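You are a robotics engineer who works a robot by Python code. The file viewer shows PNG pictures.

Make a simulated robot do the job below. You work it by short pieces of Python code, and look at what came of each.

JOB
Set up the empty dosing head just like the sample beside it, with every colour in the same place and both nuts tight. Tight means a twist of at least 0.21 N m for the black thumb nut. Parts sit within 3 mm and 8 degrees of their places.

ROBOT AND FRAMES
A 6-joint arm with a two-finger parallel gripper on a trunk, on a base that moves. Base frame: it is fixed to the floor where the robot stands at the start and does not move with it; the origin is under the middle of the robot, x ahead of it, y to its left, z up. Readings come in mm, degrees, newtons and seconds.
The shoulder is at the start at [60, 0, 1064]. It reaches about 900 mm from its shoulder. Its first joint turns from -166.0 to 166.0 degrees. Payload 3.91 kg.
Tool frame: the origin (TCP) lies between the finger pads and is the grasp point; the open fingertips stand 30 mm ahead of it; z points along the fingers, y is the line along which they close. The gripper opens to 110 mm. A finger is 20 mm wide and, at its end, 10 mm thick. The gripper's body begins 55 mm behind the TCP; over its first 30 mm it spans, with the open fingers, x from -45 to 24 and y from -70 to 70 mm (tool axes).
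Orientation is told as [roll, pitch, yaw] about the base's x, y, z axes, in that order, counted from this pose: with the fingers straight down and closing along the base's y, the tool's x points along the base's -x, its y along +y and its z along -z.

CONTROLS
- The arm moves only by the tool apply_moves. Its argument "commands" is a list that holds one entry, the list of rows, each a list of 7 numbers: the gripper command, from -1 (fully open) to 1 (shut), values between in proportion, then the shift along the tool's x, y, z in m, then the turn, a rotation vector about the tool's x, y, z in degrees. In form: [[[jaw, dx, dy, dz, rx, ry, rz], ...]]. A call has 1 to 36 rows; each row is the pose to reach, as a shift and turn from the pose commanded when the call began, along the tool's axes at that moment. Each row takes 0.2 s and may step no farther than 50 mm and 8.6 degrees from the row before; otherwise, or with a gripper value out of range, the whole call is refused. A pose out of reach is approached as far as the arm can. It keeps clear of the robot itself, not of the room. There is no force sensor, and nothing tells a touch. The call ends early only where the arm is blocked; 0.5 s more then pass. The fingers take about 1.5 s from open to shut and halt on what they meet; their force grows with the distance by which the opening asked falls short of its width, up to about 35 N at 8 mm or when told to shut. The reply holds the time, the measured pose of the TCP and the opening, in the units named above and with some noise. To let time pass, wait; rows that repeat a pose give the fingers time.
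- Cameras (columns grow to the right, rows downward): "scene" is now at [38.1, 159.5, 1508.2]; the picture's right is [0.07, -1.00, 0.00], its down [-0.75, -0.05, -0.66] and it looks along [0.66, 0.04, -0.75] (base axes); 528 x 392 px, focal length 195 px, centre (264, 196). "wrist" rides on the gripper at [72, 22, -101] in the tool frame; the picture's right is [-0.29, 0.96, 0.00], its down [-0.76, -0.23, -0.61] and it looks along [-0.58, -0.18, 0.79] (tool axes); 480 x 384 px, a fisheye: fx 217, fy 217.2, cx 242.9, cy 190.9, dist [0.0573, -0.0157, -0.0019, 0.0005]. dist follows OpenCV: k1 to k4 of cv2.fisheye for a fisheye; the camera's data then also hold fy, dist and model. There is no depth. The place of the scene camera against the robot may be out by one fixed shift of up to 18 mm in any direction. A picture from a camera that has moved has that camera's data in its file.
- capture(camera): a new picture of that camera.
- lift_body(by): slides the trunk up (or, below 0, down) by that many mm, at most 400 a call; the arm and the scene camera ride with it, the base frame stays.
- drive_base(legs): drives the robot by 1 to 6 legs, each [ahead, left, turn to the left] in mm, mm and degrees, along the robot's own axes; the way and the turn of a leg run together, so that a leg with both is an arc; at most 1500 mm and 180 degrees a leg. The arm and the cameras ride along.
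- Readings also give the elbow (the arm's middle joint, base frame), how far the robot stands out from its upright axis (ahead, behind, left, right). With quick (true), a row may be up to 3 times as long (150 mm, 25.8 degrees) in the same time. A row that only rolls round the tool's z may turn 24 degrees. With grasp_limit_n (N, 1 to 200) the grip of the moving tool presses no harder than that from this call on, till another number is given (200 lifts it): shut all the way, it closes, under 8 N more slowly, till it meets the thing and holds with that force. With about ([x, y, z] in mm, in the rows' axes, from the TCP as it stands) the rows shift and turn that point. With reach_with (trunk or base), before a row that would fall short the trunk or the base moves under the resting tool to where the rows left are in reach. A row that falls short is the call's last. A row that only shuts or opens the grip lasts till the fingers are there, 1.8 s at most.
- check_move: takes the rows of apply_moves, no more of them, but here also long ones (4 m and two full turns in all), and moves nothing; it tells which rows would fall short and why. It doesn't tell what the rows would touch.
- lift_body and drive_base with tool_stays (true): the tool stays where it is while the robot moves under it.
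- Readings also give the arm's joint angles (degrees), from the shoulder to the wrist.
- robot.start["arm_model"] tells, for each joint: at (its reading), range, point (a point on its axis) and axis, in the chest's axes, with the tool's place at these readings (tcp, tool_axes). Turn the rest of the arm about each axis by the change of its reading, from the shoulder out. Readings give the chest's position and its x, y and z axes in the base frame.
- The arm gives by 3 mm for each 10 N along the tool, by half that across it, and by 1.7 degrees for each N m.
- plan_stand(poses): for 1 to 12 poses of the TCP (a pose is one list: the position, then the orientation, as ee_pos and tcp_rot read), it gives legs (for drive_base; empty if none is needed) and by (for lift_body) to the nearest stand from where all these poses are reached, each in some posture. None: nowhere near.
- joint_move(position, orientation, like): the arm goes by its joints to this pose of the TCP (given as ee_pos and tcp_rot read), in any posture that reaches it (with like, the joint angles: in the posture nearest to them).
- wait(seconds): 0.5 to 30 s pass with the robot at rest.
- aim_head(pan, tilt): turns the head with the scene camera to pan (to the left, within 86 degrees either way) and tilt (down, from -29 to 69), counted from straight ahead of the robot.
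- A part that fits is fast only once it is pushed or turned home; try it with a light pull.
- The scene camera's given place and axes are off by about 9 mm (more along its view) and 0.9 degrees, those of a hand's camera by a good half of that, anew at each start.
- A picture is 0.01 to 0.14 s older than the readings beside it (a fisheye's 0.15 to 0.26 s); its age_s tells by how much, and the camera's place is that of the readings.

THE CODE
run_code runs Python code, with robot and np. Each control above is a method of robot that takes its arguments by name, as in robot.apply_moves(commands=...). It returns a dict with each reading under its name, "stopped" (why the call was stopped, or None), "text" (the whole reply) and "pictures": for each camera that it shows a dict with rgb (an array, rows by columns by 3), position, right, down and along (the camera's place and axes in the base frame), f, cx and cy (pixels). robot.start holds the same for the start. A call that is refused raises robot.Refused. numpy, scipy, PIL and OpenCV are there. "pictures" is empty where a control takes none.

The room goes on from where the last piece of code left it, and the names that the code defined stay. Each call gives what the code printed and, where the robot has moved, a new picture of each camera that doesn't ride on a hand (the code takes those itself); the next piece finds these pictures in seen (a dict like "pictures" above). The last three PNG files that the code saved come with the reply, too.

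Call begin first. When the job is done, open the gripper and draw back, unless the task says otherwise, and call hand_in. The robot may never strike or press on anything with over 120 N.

Request:
begin()

```text
The code runs in /workdir/runs/start0.
t: 0.0
ee_pos: [281.9, -198.3, 1138.6]
tcp_rot: [0.0, -0.1, 0.1]
gripper_width: 110.1
joint angles: [41.8, 0.2, 0.0, 99.1, 0.0, 80.7, -41.8]
elbow: [40.1, 19.8, 1428.9]
trunk travel left (down, up): [-504.0, 86.0]
robot x, y, heading: [0.4, -2.5, 0.1]
stands out: [337.0, 296.0, 296.0, 296.0]
chest position: [0.3, 0.2, 1063.5]
chest axes: [[1.0, 0.0, 0.0], [0.0, 1.0, -0.0002], [0.0, 0.0002, 1.0]]
head pan, tilt: [3.8, 48.9]
at 0 s; pictures: scene
```

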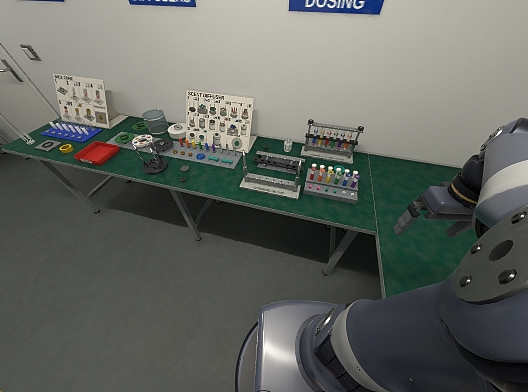

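```python
from PIL import Image
import cv2, pprint
s=robot.start
for k,v in s.items():
    if k!='pictures': print(k, v)
for k,v in s['pictures'].items():
    print(k,{a:b for a,b in v.items() if a!='rgb'})
im=s['pictures']['scene']['rgb']
Image.fromarray(im[90:230,220:400]).resize((1260,980),Image.BICUBIC).save('a.png')
r=robot.capture(camera='wrist')
print({k:v for k,v in r.items() if k!='pictures'})
for k,v in r['pictures'].items():
    print(k,{a:b for a,b in v.items() if a!='rgb'})
Image.fromarray(r['pictures']['wrist']['rgb']).resize((960,768),Image.BICUBIC).save('b.png')
```

```text
stopped None
text t: 0.0
ee_pos: [281.9, -198.3, 1138.6]
tcp_rot: [0.0, -0.1, 0.1]
gripper_width: 110.1
joint angles: [41.8, 0.2, 0.0, 99.1, 0.0, 80.7, -41.8]
elbow: [40.1, 19.8, 1428.9]
trunk travel left (down, up): [-504.0, 86.0]
robot x, y, heading: [0.4, -2.5, 0.1]
stands out: [337.0, 296.0, 296.0, 296.0]
chest position: [0.3, 0.2, 1063.5]
chest axes: [[1.0, 0.0, 0.0], [0.0, 1.0, -0.0002], [0.0, 0.0002, 1.0]]
head pan, tilt: [3.8, 48.9]
t 0.0
ee_pos [281.9, -198.3, 1138.6]
tcp_rot [0.0, -0.1, 0.1]
gripper_width 110.1
joint angles [41.8, 0.2, 0.0, 99.1, 0.0, 80.7, -41.8]
elbow [40.1, 19.8, 1428.9]
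trunk travel left (down, up) [-504.0, 86.0]
robot x, y, heading [0.4, -2.5, 0.1]
stands out [337.0, 296.0, 296.0, 296.0]
chest position [0.3, 0.2, 1063.5]
chest axes [[1.0, 0.0, 0.0], [0.0, 1.0, -0.0002], [0.0, 0.0002, 1.0]]
head pan, tilt [3.8, 48.9]
arm_model {'at': [41.76, 0.21, 0.0, 99.06, 0.0, 80.72, -41.75], 'range': [[-164.0, 164.0], [-84.0, 118.0], [0.0, 0.0], [2.0, 152.0], [-164.0, 164.0], [-115.0, 115.0], [-172.0, 172.0]], 'point': [[60.0, -0.2, -165.5], [60.0, -0.2, 0.2], [60.3, -0.5, 109.4], [38.6, 18.8, 364.3], [114.1, -48.6, 317.3], [282.4, -198.8, 280.5], [282.4, -198.8, 210.5]], 'axis': [[0.0, 0.0002, -1.0], [0.666, 0.746, 0.0002], [0.0, 0.0, 0.0], [0.666, 0.746, 0.0002], [0.7362, -0.6572, -0.1612], [0.666, 0.746, 0.0001], [0.0, 0.0001, -1.0]], 'slides': [False, False, False, False, False, False, False], 'tcp': [282.4, -198.8, 75.5], 'tool_axes': [[-1.0, 0.0, 0.0], [0.0, 1.0, 0.0001], [0.0, 0.0001, -1.0]]}
scene {'position': array([  38.1,  159.5, 1508.2]), 'right': array([ 6.580e-02, -9.978e-01,  2.000e-04]), 'down': array([-0.7515, -0.0497, -0.6579]), 'along': array([ 0.6565,  0.0432, -0.7531]), 'f': 195.4, 'cx': 264.0, 'cy': 196.0, 'age_s': 0.043}
wrist {'position': array([ 210.8, -175.5, 1238.3]), 'right': array([ 2.886e-01,  9.575e-01, -7.000e-04]), 'down': array([ 0.7601, -0.2287,  0.6082]), 'along': array([ 0.5822, -0.176 , -0.7938]), 'f': 217.0, 'cx': 242.9, 'cy': 190.9, 'fy': 217.2, 'dist': array([ 0.0573, -0.0157, -0.0019,  0.0005]), 'model': 'fisheye', 'age_s': 0.213}
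{'stopped': None, 'text': 'taken', 'taken': ''}
wrist {'position': array([ 210.8, -175.5, 1238.3]), 'right': array([ 2.886e-01,  9.575e-01, -7.000e-04]), 'down': array([ 0.7601, -0.2287,  0.6082]), 'along': array([ 0.5822, -0.176 , -0.7938]), 'f': 217.0, 'cx': 242.9, 'cy': 190.9, 'fy': 217.2, 'dist': array([ 0.0573, -0.0157, -0.0019,  0.0005]), 'model': 'fisheye', 'age_s': 0.213}
at 0 s; pictures: a.png, b.png
```

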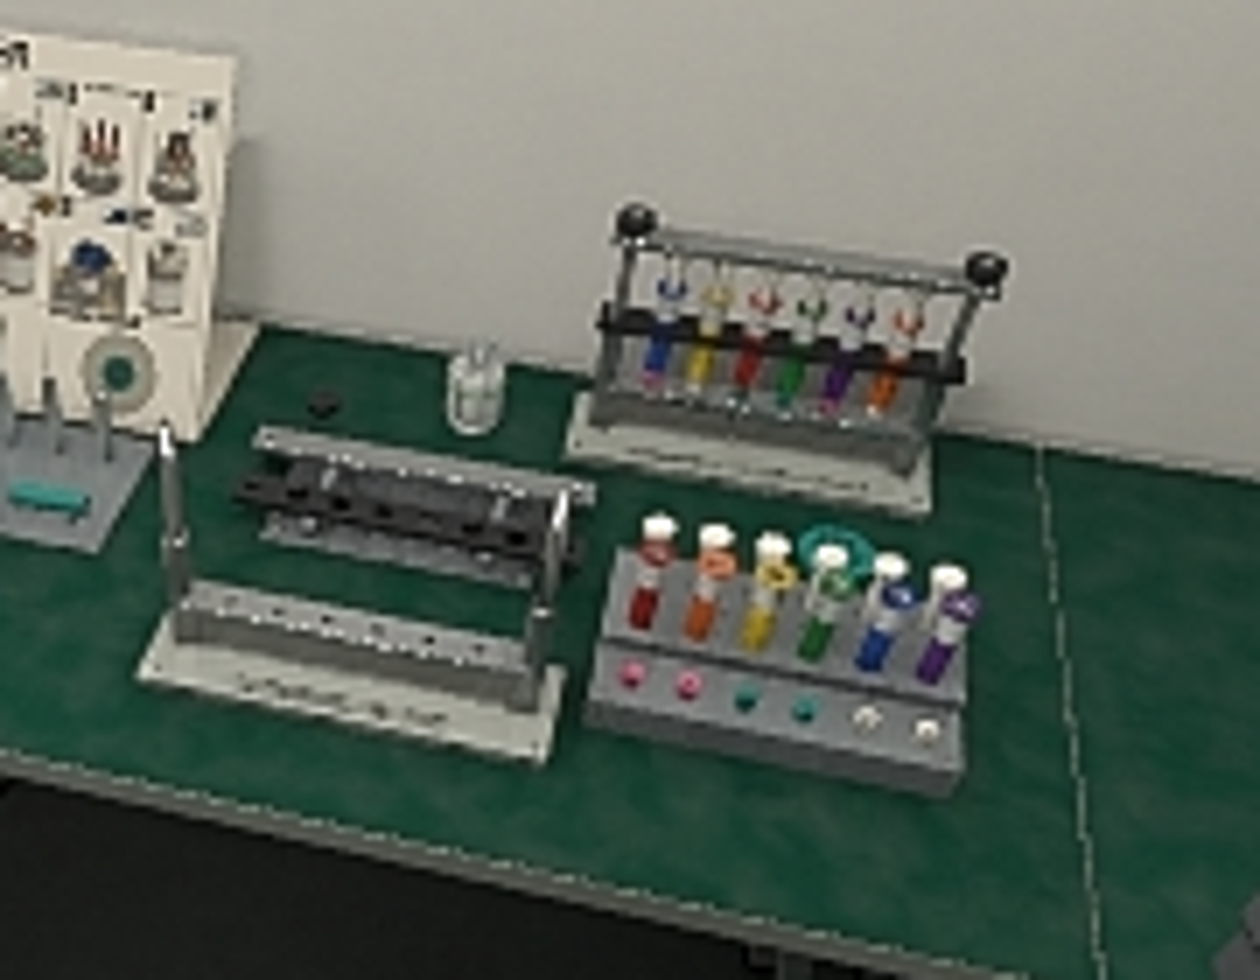

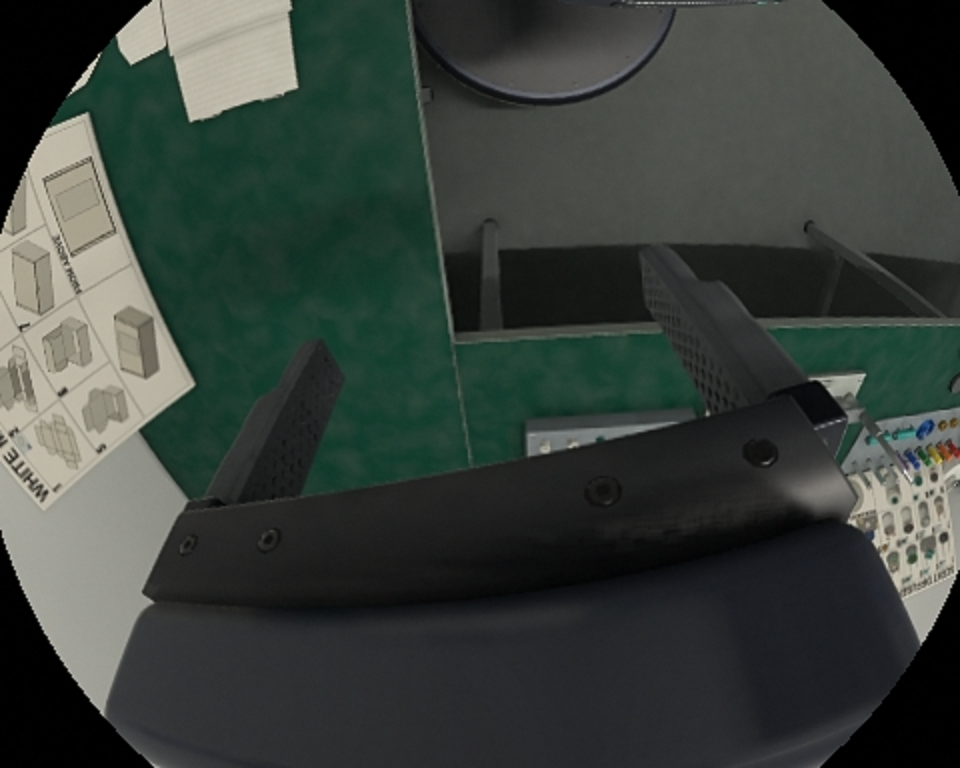

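```python
from scipy.spatial.transform import Rotation as Rot
import time, pickle
def ray(p,u,v):
    if p.get('model')=='fisheye':
        x=(u-p['cx'])/p['f']; y=(v-p['cy'])/p['fy']
        td=np.hypot(x,y); th=td; k=p['dist']
        for i in range(20):
            f=th*(1+k[0]*th**2+k[1]*th**4+k[2]*th**6+k[3]*th**8)-td
            df=1+3*k[0]*th**2+5*k[1]*th**4+7*k[2]*th**6+9*k[3]*th**8
            th-=f/df
        s_=np.sin(th)/td if td>1e-9 else 1
        c=np.array([x*s_,y*s_,np.cos(th)])
    else:
        c=np.array([(u-p['cx'])/p['f'],(v-p['cy'])/p['f'],1.])
    d=c[0]*np.array(p['right'])+c[1]*np.array(p['down'])+c[2]*np.array(p['along'])
    return np.array(p['position'],float), d/np.linalg.norm(d)
def proj(p,X):
    X=np.asarray(X,float); d=X-np.array(p['position'])
    x=d@np.array(p['right']); y=d@np.array(p['down']); z=d@np.array(p['along'])
    if p.get('model')=='fisheye':
        r=np.hypot(x,y)+1e-12; th=np.arctan2(r,z); k=p['dist']
        td=th*(1+k[0]*th**2+k[1]*th**4+k[2]*th**6+k[3]*th**8)
        return np.stack([p['cx']+p['f']*td*x/r,p['cy']+p['fy']*td*y/r],-1)
    return np.stack([p['cx']+p['f']*x/z,p['cy']+p['f']*y/z],-1)
def tri(obs):
    A=np.zeros((3,3));b=np.zeros(3);R=[]
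    for p,u,v in obs:
        o,d=ray(p,u,v);M=np.eye(3)-np.outer(d,d);A+=M;b+=M@o;R.append((o,M))
    X=np.linalg.solve(A,b)
    return X,[round(float(np.linalg.norm(M@(X-o))),1) for o,M in R]
def onz(p,u,v,z):
    o,d=ray(p,u,v); return o+d*(z-o[2])/d[2]
np.set_printoptions(precision=2,suppress=True,linewidth=150)
S0=s['pictures']['scene'];W0=r['pictures']['wrist']
X,e=tri([(S0,377,233.5),(W0,228,172)]);print(X,e)
z=X[2]
for n,(u,v) in dict(edgeL=(220,197),edgeR=(377,233),baseFL=(239.5,186.5),baseFR=(297.7,199),rackFL=(304,193),rackFR=(356,203.5),sampFL=(301,155),sampFR=(353,163.5),back=(368.5,153.5),nut=(266,148),edge2=(385,297)).items():
    print(n,onz(S0,u,v,z))
print(onz(W0,205,0,z),onz(W0,470,160,z))
```

```text
[ 497.78 -300.72  761.34] [6.6, 6.6]
edgeL [667.8  423.71 761.34]
edgeR [ 508.1  -302.83  761.34]
baseFL [747.31 336.31 761.34]
baseFR [680.38  32.62 761.34]
rackFL [723.18  -1.64 761.34]
rackFR [ 670.16 -251.71  761.34]
sampFL [1041.95   -4.82  761.34]
sampFR [ 979.78 -308.18  761.34]
back [1085.27 -427.82  761.34]
nut [1101.    216.57  761.34]
edge2 [ 249.1  -250.72  761.34]
[  95.29 -217.44  761.34] [662.47 545.12 761.34]
at 0 s; pictures: none, as the robot has not moved
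```

```python
print(onz(S0,325,274,0),onz(S0,198,240,0),onz(S0,330,254,0))
r=robot.drive_base(legs=[[200,190,0],[0,0,-12.3]])
print(r['text'])
r=robot.aim_head(pan=0,tilt=48)
print(r['text'])
```

```text
[ 598.01 -268.36    0.  ] [816.29 777.02   0.  ] [ 762.78 -331.26    0.  ]
t: 2.7
ee_pos: [429.6, -65.3, 1139.1]
tcp_rot: [0.1, 0.1, -12.7]
gripper_width: 110.1
joint angles: [41.8, 0.2, 0.0, 99.1, 0.0, 80.7, -41.8]
elbow: [242.2, 197.7, 1430.6]
trunk travel left (down, up): [-504.0, 86.0]
robot x, y, heading: [196.5, 188.3, -12.4]
stands out: [337.0, 296.0, 296.0, 296.0]
chest position: [199.7, 189.4, 1063.9]
chest axes: [[0.9761, -0.2172, 0.0], [0.2172, 0.9761, -0.0002], [0.0001, 0.0002, 1.0]]
head pan, tilt: [3.8, 48.9]
t: 3.8
ee_pos: [429.8, -65.1, 1139.1]
tcp_rot: [0.1, 0.1, -12.6]
gripper_width: 110.1
joint angles: [41.8, 0.2, 0.0, 99.1, 0.0, 80.7, -41.8]
elbow: [242.2, 197.7, 1430.6]
trunk travel left (down, up): [-504.0, 86.0]
robot x, y, heading: [196.5, 188.2, -12.4]
stands out: [337.0, 296.0, 296.0, 296.0]
chest position: [199.7, 189.3, 1063.9]
chest axes: [[0.9763, -0.2162, 0.0], [0.2162, 0.9763, -0.0002], [0.0001, 0.0002, 1.0]]
head pan, tilt: [0.1, 48.0]
at 4 s; pictures: scene
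```

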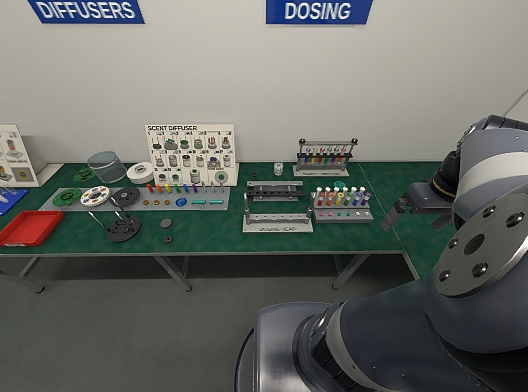

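```python
PSI=-12.4
RW=Rot.from_euler('z',PSI,degrees=True).as_matrix()   # work->base
R0=np.diag([-1.,1,-1])
def camW(p):
    q=dict(p)
    for k in ('position','right','down','along'): q[k]=RW.T@np.array(p[k],float)
    return q
def poseW(r):
    return RW.T@np.array(r['ee_pos']), RW.T@Rot.from_euler('xyz',r['tcp_rot'],degrees=True).as_matrix()@R0
def ori(yaw=0,pitch=0,roll=0):
    # extrinsic roll, pitch then yaw in the work frame
    return Rot.from_euler('xyz',[roll,pitch,yaw],degrees=True).as_matrix()@R0
def eul(R): return Rot.from_matrix(R@R0).as_euler('xyz',degrees=True)
def toBase(p,R): return list(map(float,RW@p)), list(map(float,Rot.from_matrix(RW@R@R0).as_euler('xyz',degrees=True)))
class St: pass
st=St(); st.jaw=-1.0
def sync(r):
    st.p,st.R=poseW(r); st.r=r
sync(r)
def show(r=None):
    r=r or st.r
    p,R=poseW(r)
    print('t',r['t'],'p',p,'rpy',eul(R),'err',p-st.p,'w',r['gripper_width'],'q',r['joint angles'],'STOP:'+str(r['stopped']) if r['stopped'] else '')
def jawv(w): return float(np.clip(1-2*w/110.,-1,1))
def rows_for(wps,step=30,astep=7.5,jaw=None):
    rows=[];p0,Ra=st.p,st.R;j=st.jaw if jaw is None else jaw
    for p,R in wps:
        p=np.array(p,float)
        rv=Rot.from_matrix(Ra.T@R).as_rotvec()
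        ang=np.degrees(np.linalg.norm(rv))
        n=max(1,int(np.ceil(np.linalg.norm(p-p0)/step-1e-6)),int(np.ceil(ang/astep-1e-6)))
        for i in range(1,n+1):
            rows.append((j,p0+(p-p0)*i/n,Ra@Rot.from_rotvec(rv*i/n).as_matrix()))
        p0,Ra=p,R
    return rows
def enc(rows):
    return [[float(j)]+list(map(float,st.R.T@(p-st.p)/1000))+list(map(float,Rot.from_matrix(st.R.T@R).as_rotvec(degrees=True))) for j,p,R in rows]
class Halt(Exception): pass
def run_rows(rows,v=True,**kw):
    while rows:
        ch,rows=rows[:36],rows[36:]
        r=robot.apply_moves(commands=[enc(ch)],**kw)
        st.jaw,st.p,st.R=ch[-1]; st.r=r
        if r['stopped']:
            print(r['text']); show(r); sync(r); raise Halt(r['stopped'])
    if v: show(r)
    return r
def go(p=None,R=None,step=30,astep=7.5,hold=1,v=True,jaw=None,**kw):
    p=st.p if p is None else np.array(p,float); R=st.R if R is None else R
    rows=rows_for([(p,R)],step,astep,jaw); rows+=[rows[-1]]*hold
    return run_rows(rows,v,**kw)
def rel(d,**kw): return go(st.p+np.array(d,float),**kw)
def grip(w=None,lim=None,n=2,v=True):
    j=1.0 if w is None else jawv(w)
    kw={} if lim is None else dict(grasp_limit_n=lim)
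    return run_rows([(j,st.p,st.R)]*n,v,**kw)
def chk(wps):
    rows=[(st.jaw,np.array(p,float),R) for p,R in wps]
    print(robot.check_move(commands=[enc(rows)])['text'])
P={}
def snap(name,cam='wrist',w=0.3):
    time.sleep(w)
    p=camW(robot.capture(camera=cam)['pictures'][cam]); p['tcp']=poseW(st.r); p['cmd']=(st.p.copy(),st.R.copy()); P[name]=p
    return p
def view(p,fn,box=None,sc=2,grid=False,marks=None,gam=1.0):
    if isinstance(p,str): p=P[p]
    im=p['rgb']; H,Wd=im.shape[:2]
    if gam!=1: im=(255*(im/255.)**gam).astype(np.uint8)
    x0,y0,x1,y1=box or (0,0,Wd,H)
    o=np.array(Image.fromarray(im).crop((x0,y0,x1,y1)).resize((int((x1-x0)*sc),int((y1-y0)*sc)),Image.BICUBIC))
    if grid:
        for x in range((x0+grid-1)//grid*grid,x1,grid):
            X=int((x-x0+.5)*sc); cv2.line(o,(X,0),(X,8),(255,255,0),1); cv2.putText(o,str(x),(X-12,20),0,0.4,(255,255,0),1)
        for y in range((y0+grid-1)//grid*grid,y1,grid):
            Y=int((y-y0+.5)*sc); cv2.line(o,(0,Y),(8,Y),(255,255,0),1); cv2.putText(o,str(y),(10,Y+4),0,0.4,(255,255,0),1)
    if marks is not None:
        for X in marks:
            u,v=proj(p,X); cv2.drawMarker(o,(int((u-x0+.5)*sc),int((v-y0+.5)*sc)),(255,0,255),0,9,1)
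    if fn: Image.fromarray(o).save(fn)
    return o
p=snap('s1','scene'); print(p['position'])
view(p,'a.png',(230,125,390,245),8,grid=10)
show()
```

```text
[ 193.13  380.34 1509.6 ]
t 3.8 p [ 433.75   28.71 1139.1 ] rpy [ 0.1  0.1 -0.2] err [0. 0. 0.] w 110.1 q [41.8, 0.2, 0.0, 99.1, 0.0, 80.7, -41.8]
at 4 s; pictures: a.png
```

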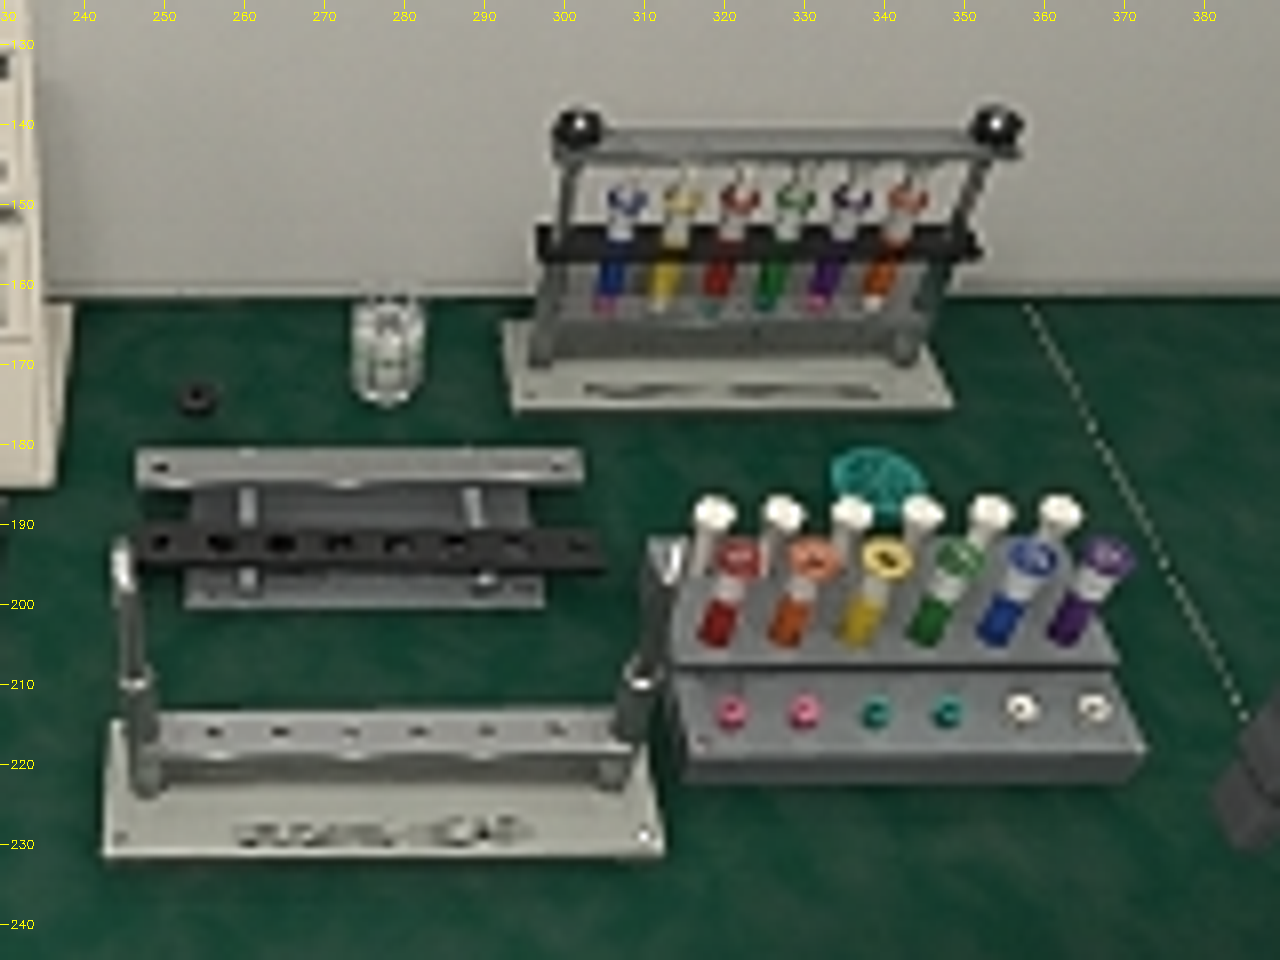

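```python
print(tri([(camW(S0),243.2,150.5),(P['s1'],244.6,192.2)]))
print(tri([(camW(S0),310.3,121),(P['s1'],301.7,140.3)]))
chk([((800,330,1060),ori()),((820,30,1060),ori()),((950,30,1080),ori(0,-20)),((950,330,1060),ori(0,0))])
go((780,30,1080),ori())
snap('a1');view('a1','a.png',sc=2.5)
go((780,330,1060),ori())
snap('a2');view('a2','b.png',sc=2.5)
```

```text
(array([676.22, 452.79, 988.16]), [3.9, 3.9])
(array([1014.6 ,  200.64,  991.4 ]), [2.2, 2.2])
would fall short: row 3, 4 (row 3: joint 3 at its end (1 is at the shoulder); short by 63.0 mm and 10.0 degrees; no clear posture reaches the last pose from here; it does with the base 200.0 mm ahead and 0.0 to the left; with reach_with the robot looks for a place from which the rows are in reach)
t 7.4 p [ 781.59   28.6  1080.5 ] rpy [ 0.1  0.2 -0.2] err [ 1.59 -1.4   0.5 ] w 110.1 q [19.1, 51.2, 0.0, 38.7, 0.0, 90.1, -19.1] 
t 10.1 p [ 782.68  329.15 1060.3 ] rpy [ 0.   0.2 -0.2] err [ 2.68 -0.85  0.3 ] w 110.1 q [-10.3, 47.1, 0.0, 49.3, -0.1, 83.6, 10.3]
at 10 s; pictures: scene, a.png, b.png
```

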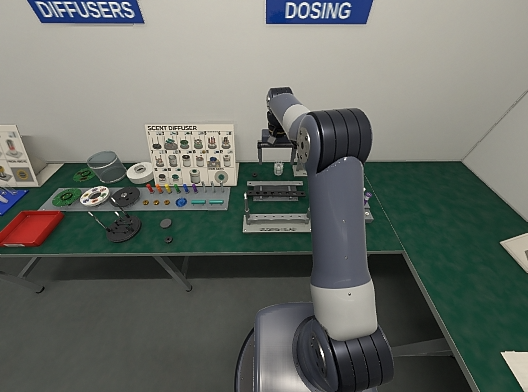

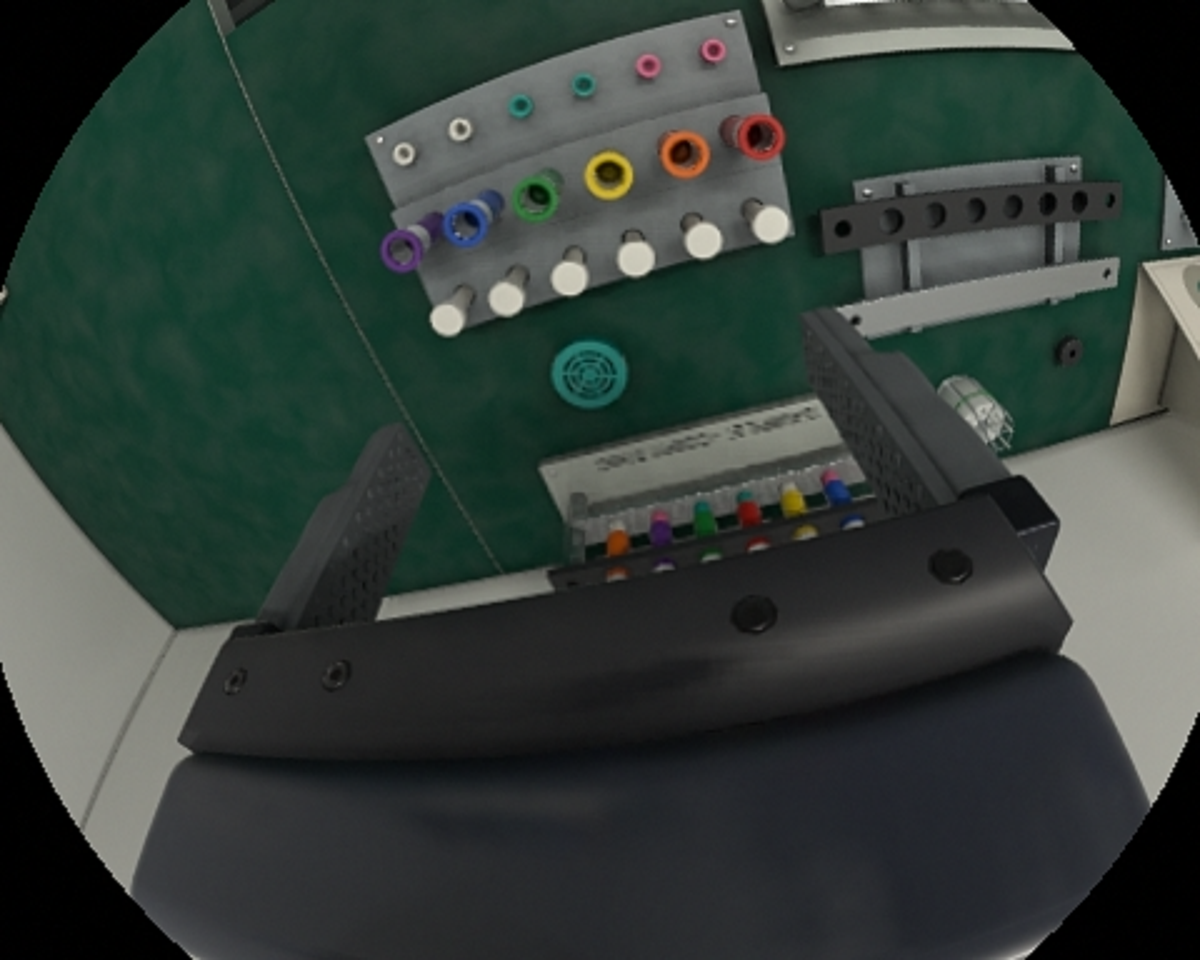

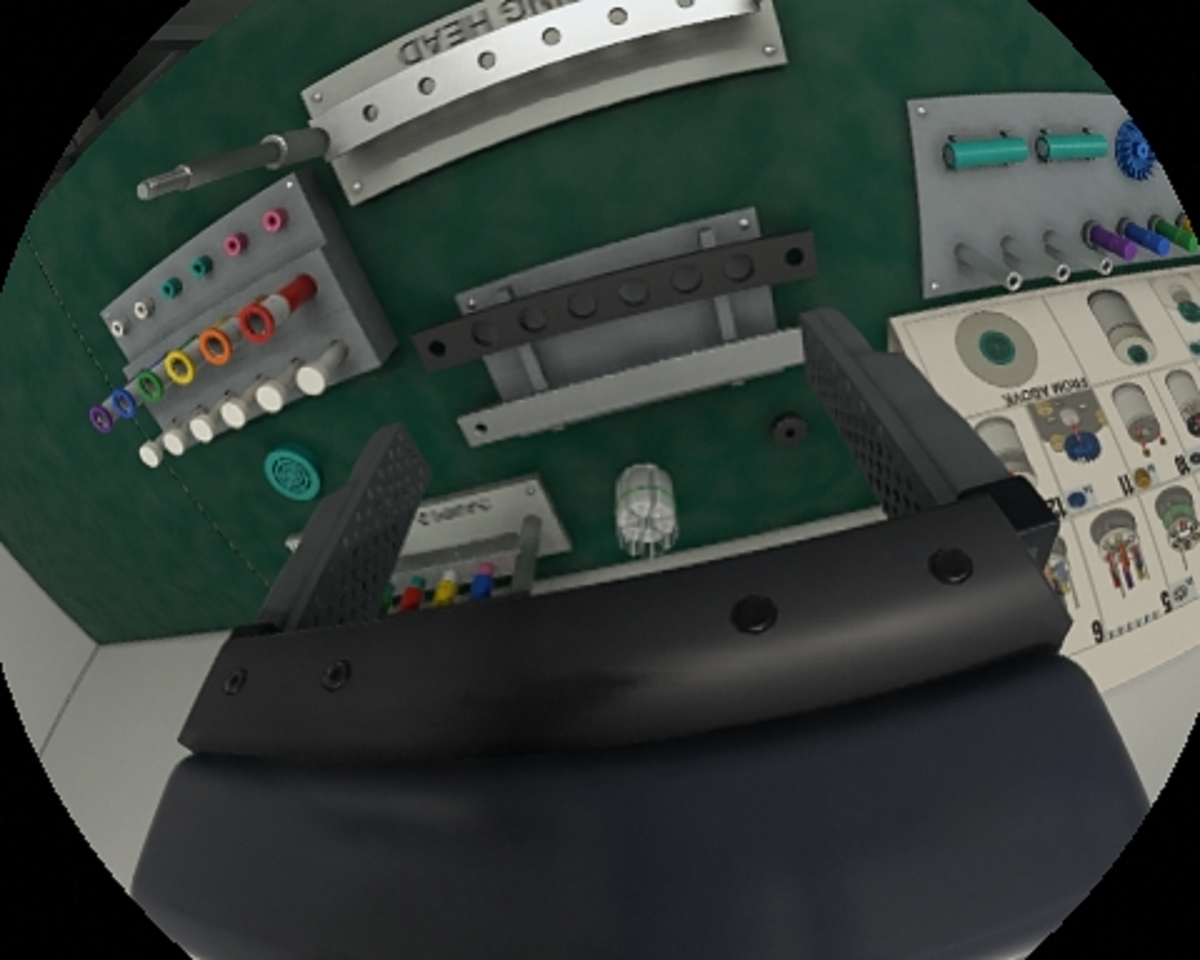

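```python
def rect(p,look,fov_f=500,size=(1000,800),up=(0,0,1),gam=1.0):
    """virtual pinhole view from the same camera centre"""
    if isinstance(p,str): p=P[p]
    o=np.array(p['position']); a=np.array(look,float)-o; a/=np.linalg.norm(a)
    rt=np.cross(a,np.array(up,float)); rt/=np.linalg.norm(rt); dn=np.cross(a,rt)
    Wd,H=size; u,v=np.meshgrid(np.arange(Wd),np.arange(H))
    D=a+((u-Wd/2)/fov_f)[...,None]*rt+((v-H/2)/fov_f)[...,None]*dn
    uv=proj(p,o+D*100).astype(np.float32)
    im=p['rgb']
    if gam!=1: im=(255*(im/255.)**gam).astype(np.uint8)
    out=cv2.remap(im,uv[...,0],uv[...,1],cv2.INTER_CUBIC)
    return dict(rgb=out,position=o,right=rt,down=dn,along=a,f=fov_f,cx=Wd/2,cy=H/2)
def save(im,fn): Image.fromarray(im['rgb'] if isinstance(im,dict) else im).save(fn)
r=robot.aim_head(pan=-40,tilt=69)
snap('s2','scene');view('s2','a.png',sc=2)
r=robot.aim_head(pan=0,tilt=48)
view('s1','b.png',(0,110,260,270),5,grid=20,gam=0.8)
```

```text
at 13 s; pictures: scene, a.png, b.png
```

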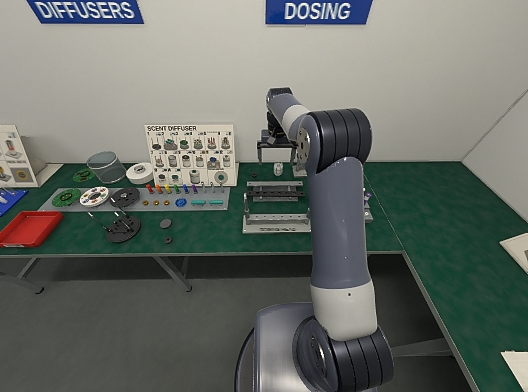

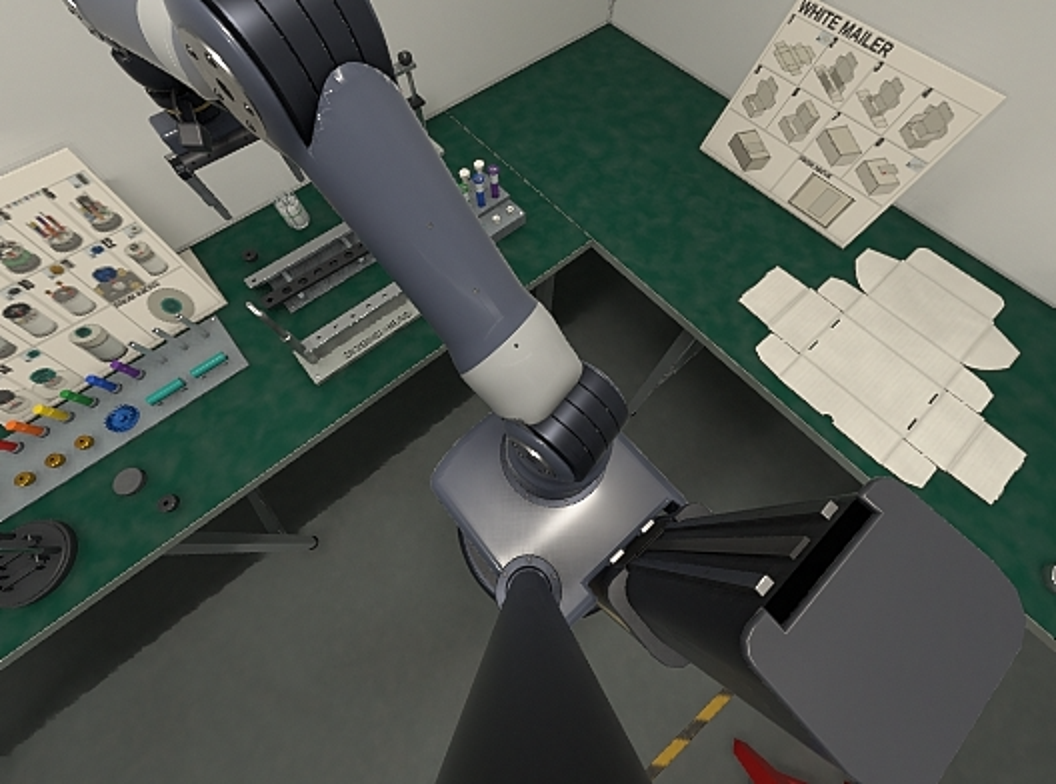

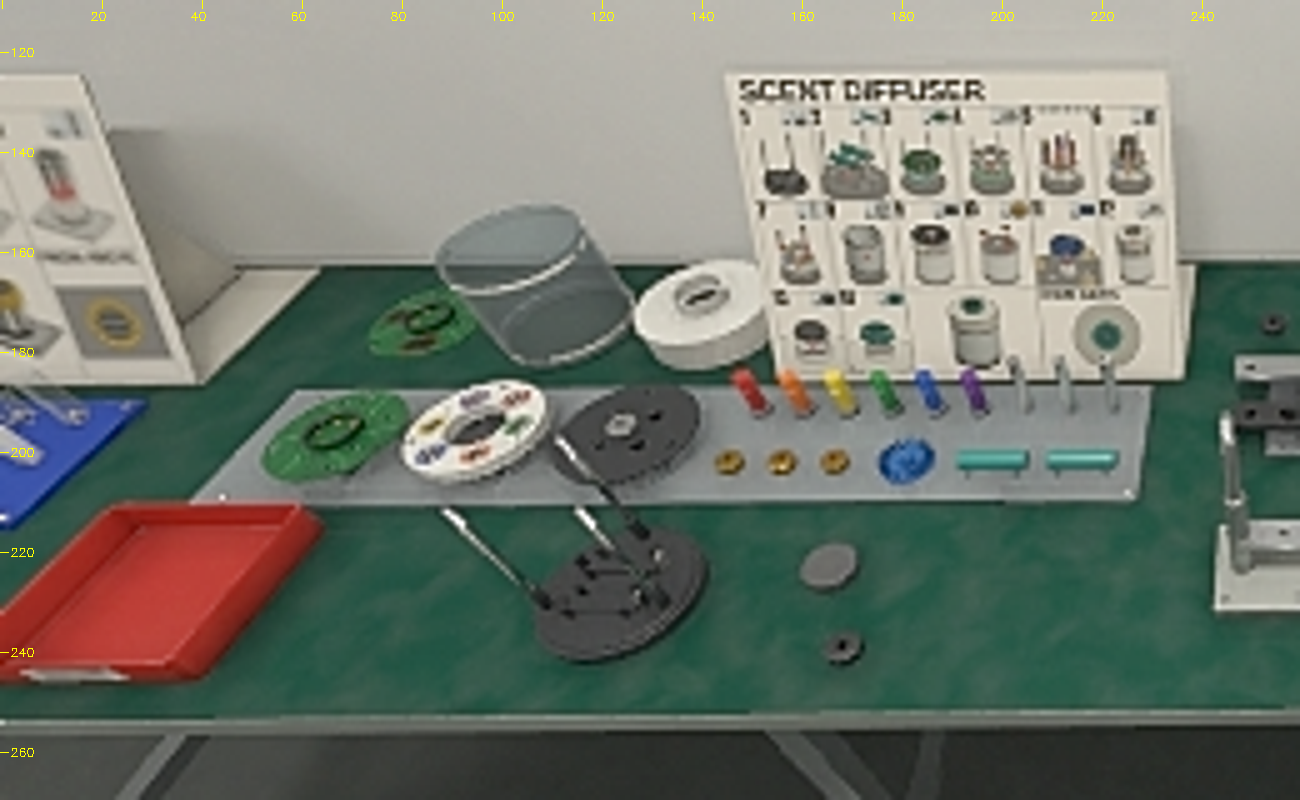

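```python
print(onz(P['s1'],168,239,770),onz(P['s1'],254,174,770), onz(P['s1'],200,253,760),onz(P['s1'],380,252,760))
r=robot.drive_base(legs=[[150,0,0]],tool_stays=True); print(r['text']); sync(r)
def resync(n=3):
    ps=[];Rs=[]
    for i in range(n):
        r=robot.wait(seconds=0.5); p,R=poseW(r); ps.append(p);Rs.append(R)
    st.p=np.mean(ps,0); st.R=Rot.from_matrix(Rs).mean().as_matrix(); st.r=r
    return np.array(ps)
print(resync(5))
chk([((850,60,1060),ori()),((900,60,1000),ori(0,-30)),((930,60,930),ori(0,-45))])
```

```text
[612.54 787.96 770.  ] [1025.77  436.62  770.  ] [553.95 641.64 760.  ] [558.19 -95.77 760.  ]
t: 16.7
ee_pos: [835.7, 152.7, 1060.8]
tcp_rot: [0.1, 0.1, -12.7]
gripper_width: 110.1
joint angles: [-13.8, 24.4, 0.0, 85.2, 0.0, 70.4, 13.8]
elbow: [526.4, 146.2, 1408.5]
trunk travel left (down, up): [-504.0, 86.0]
robot x, y, heading: [343.7, 156.9, -12.5]
stands out: [525.0, 296.0, 296.0, 296.0]
chest position: [346.8, 156.3, 1062.4]
chest axes: [[0.976, -0.2178, -0.0008], [0.2178, 0.976, -0.0007], [0.0009, 0.0005, 1.0]]
head pan, tilt: [0.0, 48.0]
[[ 783.32  328.57 1060.9 ]
 [ 783.22  328.55 1060.8 ]
 [ 783.22  328.55 1060.8 ]
 [ 783.22  328.55 1060.8 ]
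 [ 783.22  328.55 1060.8 ]]
every row is in reach
at 19 s; pictures: scene
```

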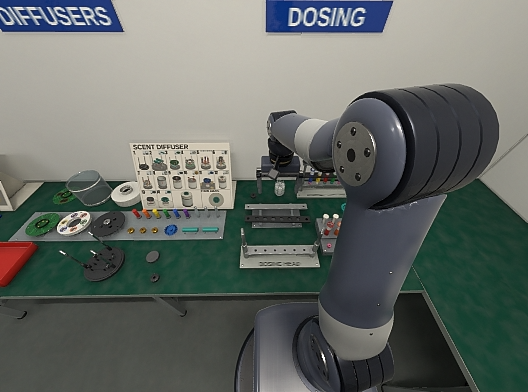

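```python
go((850,60,1070),ori())
go((920,50,1000),ori(0,-30))
snap('b1')
go((965,45,935),ori(0,-30))
snap('b2')
save(rect('b1',(1065,60,880),900,(1200,1000),gam=0.8),'a.png')
save(rect('b2',(1065,60,860),700,(1200,1000),gam=0.8),'b.png')
```

```text
t 22.5 p [ 851.88   59.11 1071.2 ] rpy [ 0.1  0.2 -0.3] err [ 1.88 -0.89  1.2 ] w 110.1 q [18.7, 36.4, 0.0, 65.4, 0.0, 78.2, -18.7] 
t 24.0 p [ 919.77   50.69 1002.2 ] rpy [ -0.1 -29.9   0.3] err [-0.23  0.69  2.2 ] w 110.1 q [21.0, 38.7, 0.0, 79.6, 18.5, 34.8, -34.2] 
t 25.2 p [966.92  45.8  935.4 ] rpy [ -0.1 -29.9   0.3] err [1.92 0.8  0.4 ] w 110.1 q [19.7, 50.4, 0.0, 71.8, 19.5, 30.8, -34.6]
at 25 s; pictures: scene, a.png, b.png
```

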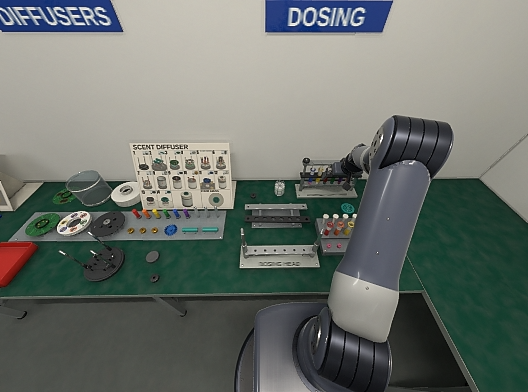

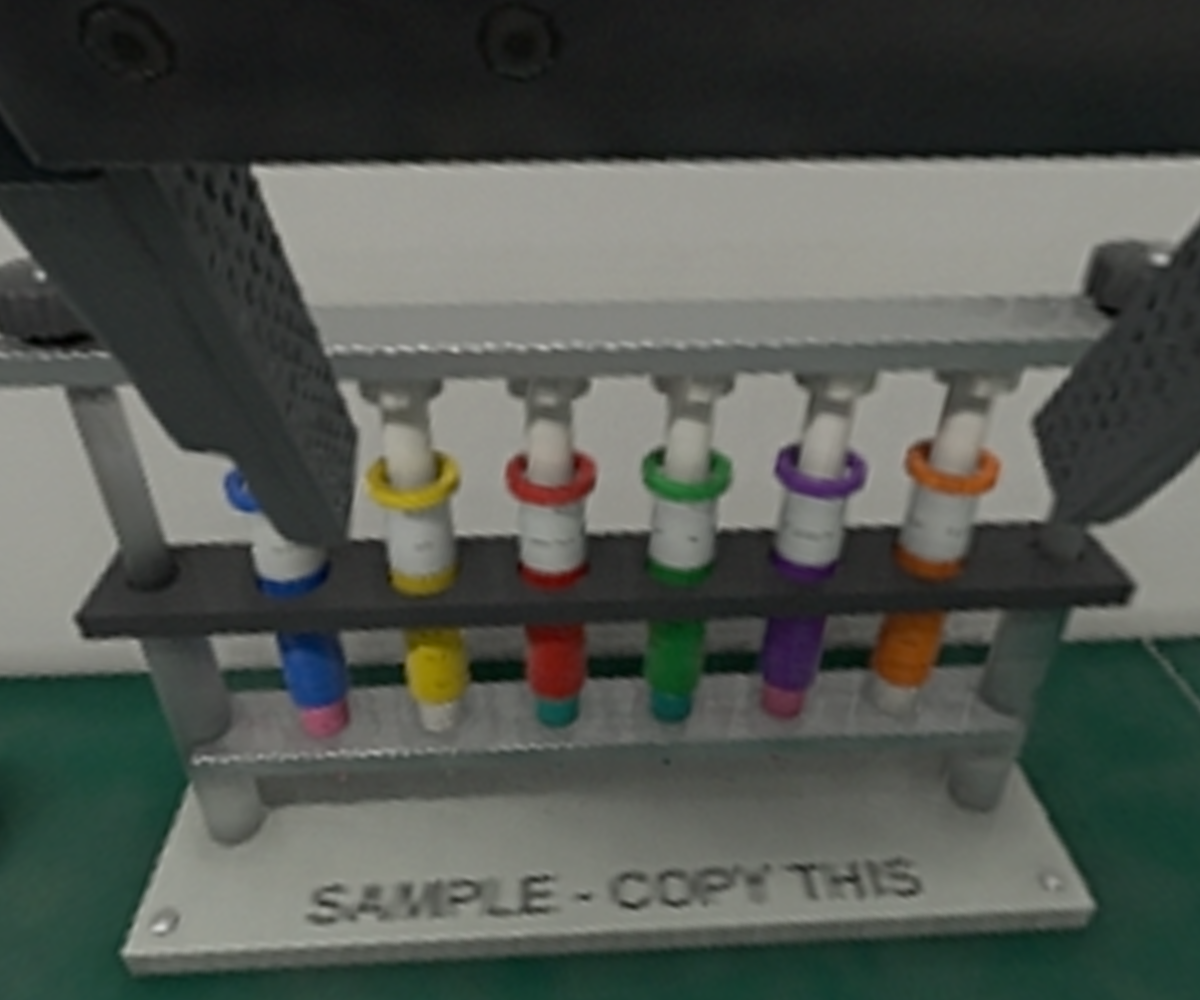

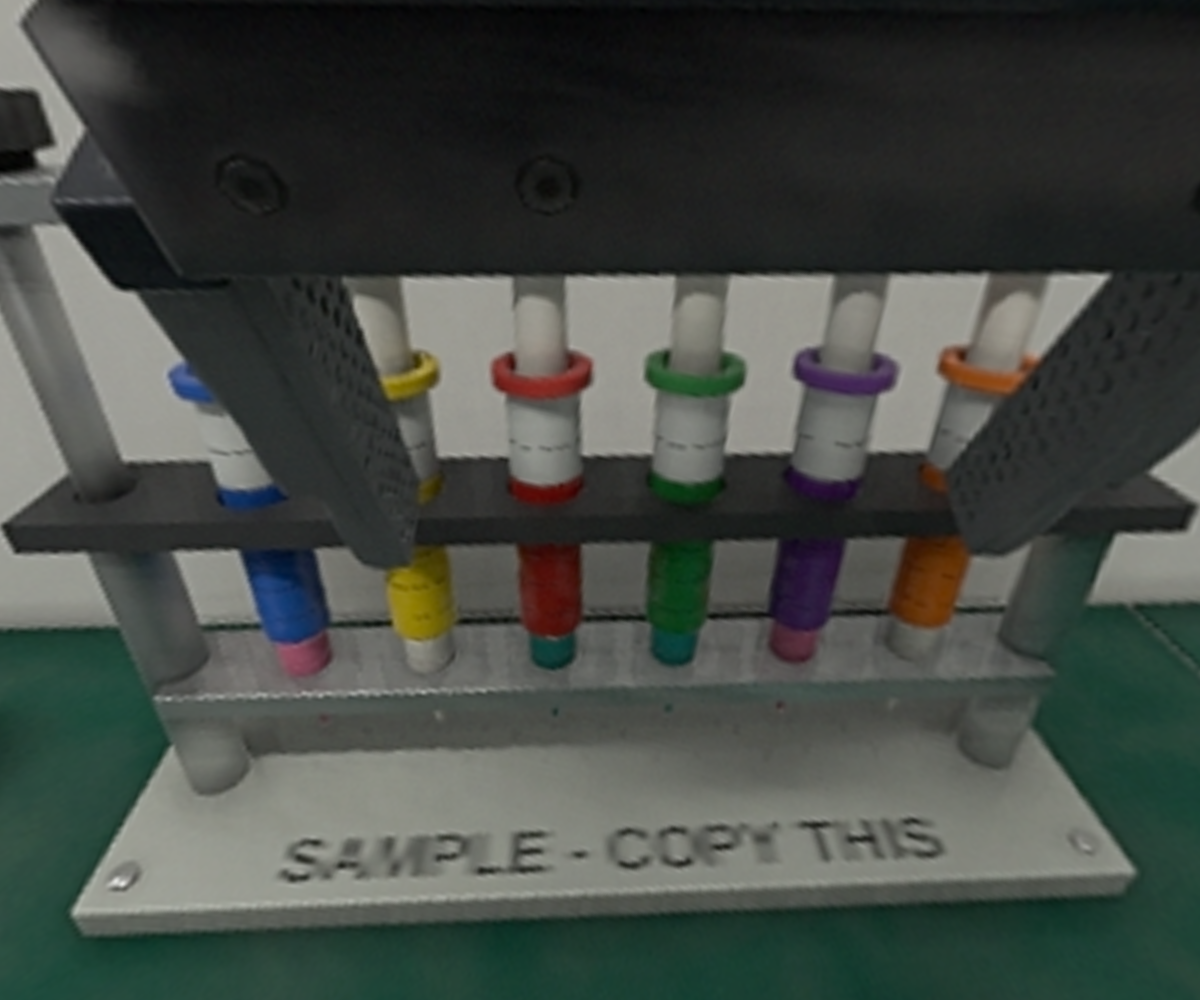

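```python
r=robot.wait(seconds=1); show(r)
go((965,60,1030),ori(0,-35))
snap('b3')
go((1000,175,1040),ori(0,-35))
snap('b4')
go((1000,-70,1040),ori(0,-35))
snap('b5')
save(rect('b3',(1065,60,930),600,(1200,900),gam=0.8),'a.png')
save(rect('b4',(1065,170,960),900,(1000,900),gam=0.7),'b.png')
save(rect('b5',(1065,-60,960),900,(1000,900),gam=0.7),'c.png')
```

```text
t 26.2 p [966.82  45.78 935.6 ] rpy [ -0.1 -29.9   0.3] err [1.82 0.78 0.6 ] w 110.1 q [19.8, 50.3, 0.0, 71.9, 19.5, 30.8, -34.6] 
t 27.6 p [ 965.37   60.31 1030.  ] rpy [ -0.3 -35.2   0.3] err [0.37 0.31 0.  ] w 110.1 q [18.8, 40.4, 0.0, 73.2, 19.5, 34.1, -32.3] 
t 29.2 p [1000.9   175.32 1039.3 ] rpy [  0.1 -35.   -0. ] err [ 0.9   0.32 -0.7 ] w 110.1 q [5.5, 41.2, 0.0, 69.9, 6.1, 34.0, -9.8] 
t 31.5 p [1000.82  -69.72 1038.9 ] rpy [  0.2 -35.   -0. ] err [ 0.82  0.28 -1.1 ] w 110.1 q [29.7, 53.3, 0.0, 48.3, 22.6, 49.3, -40.4]
at 31 s; pictures: scene, a.png, b.png, c.png
```

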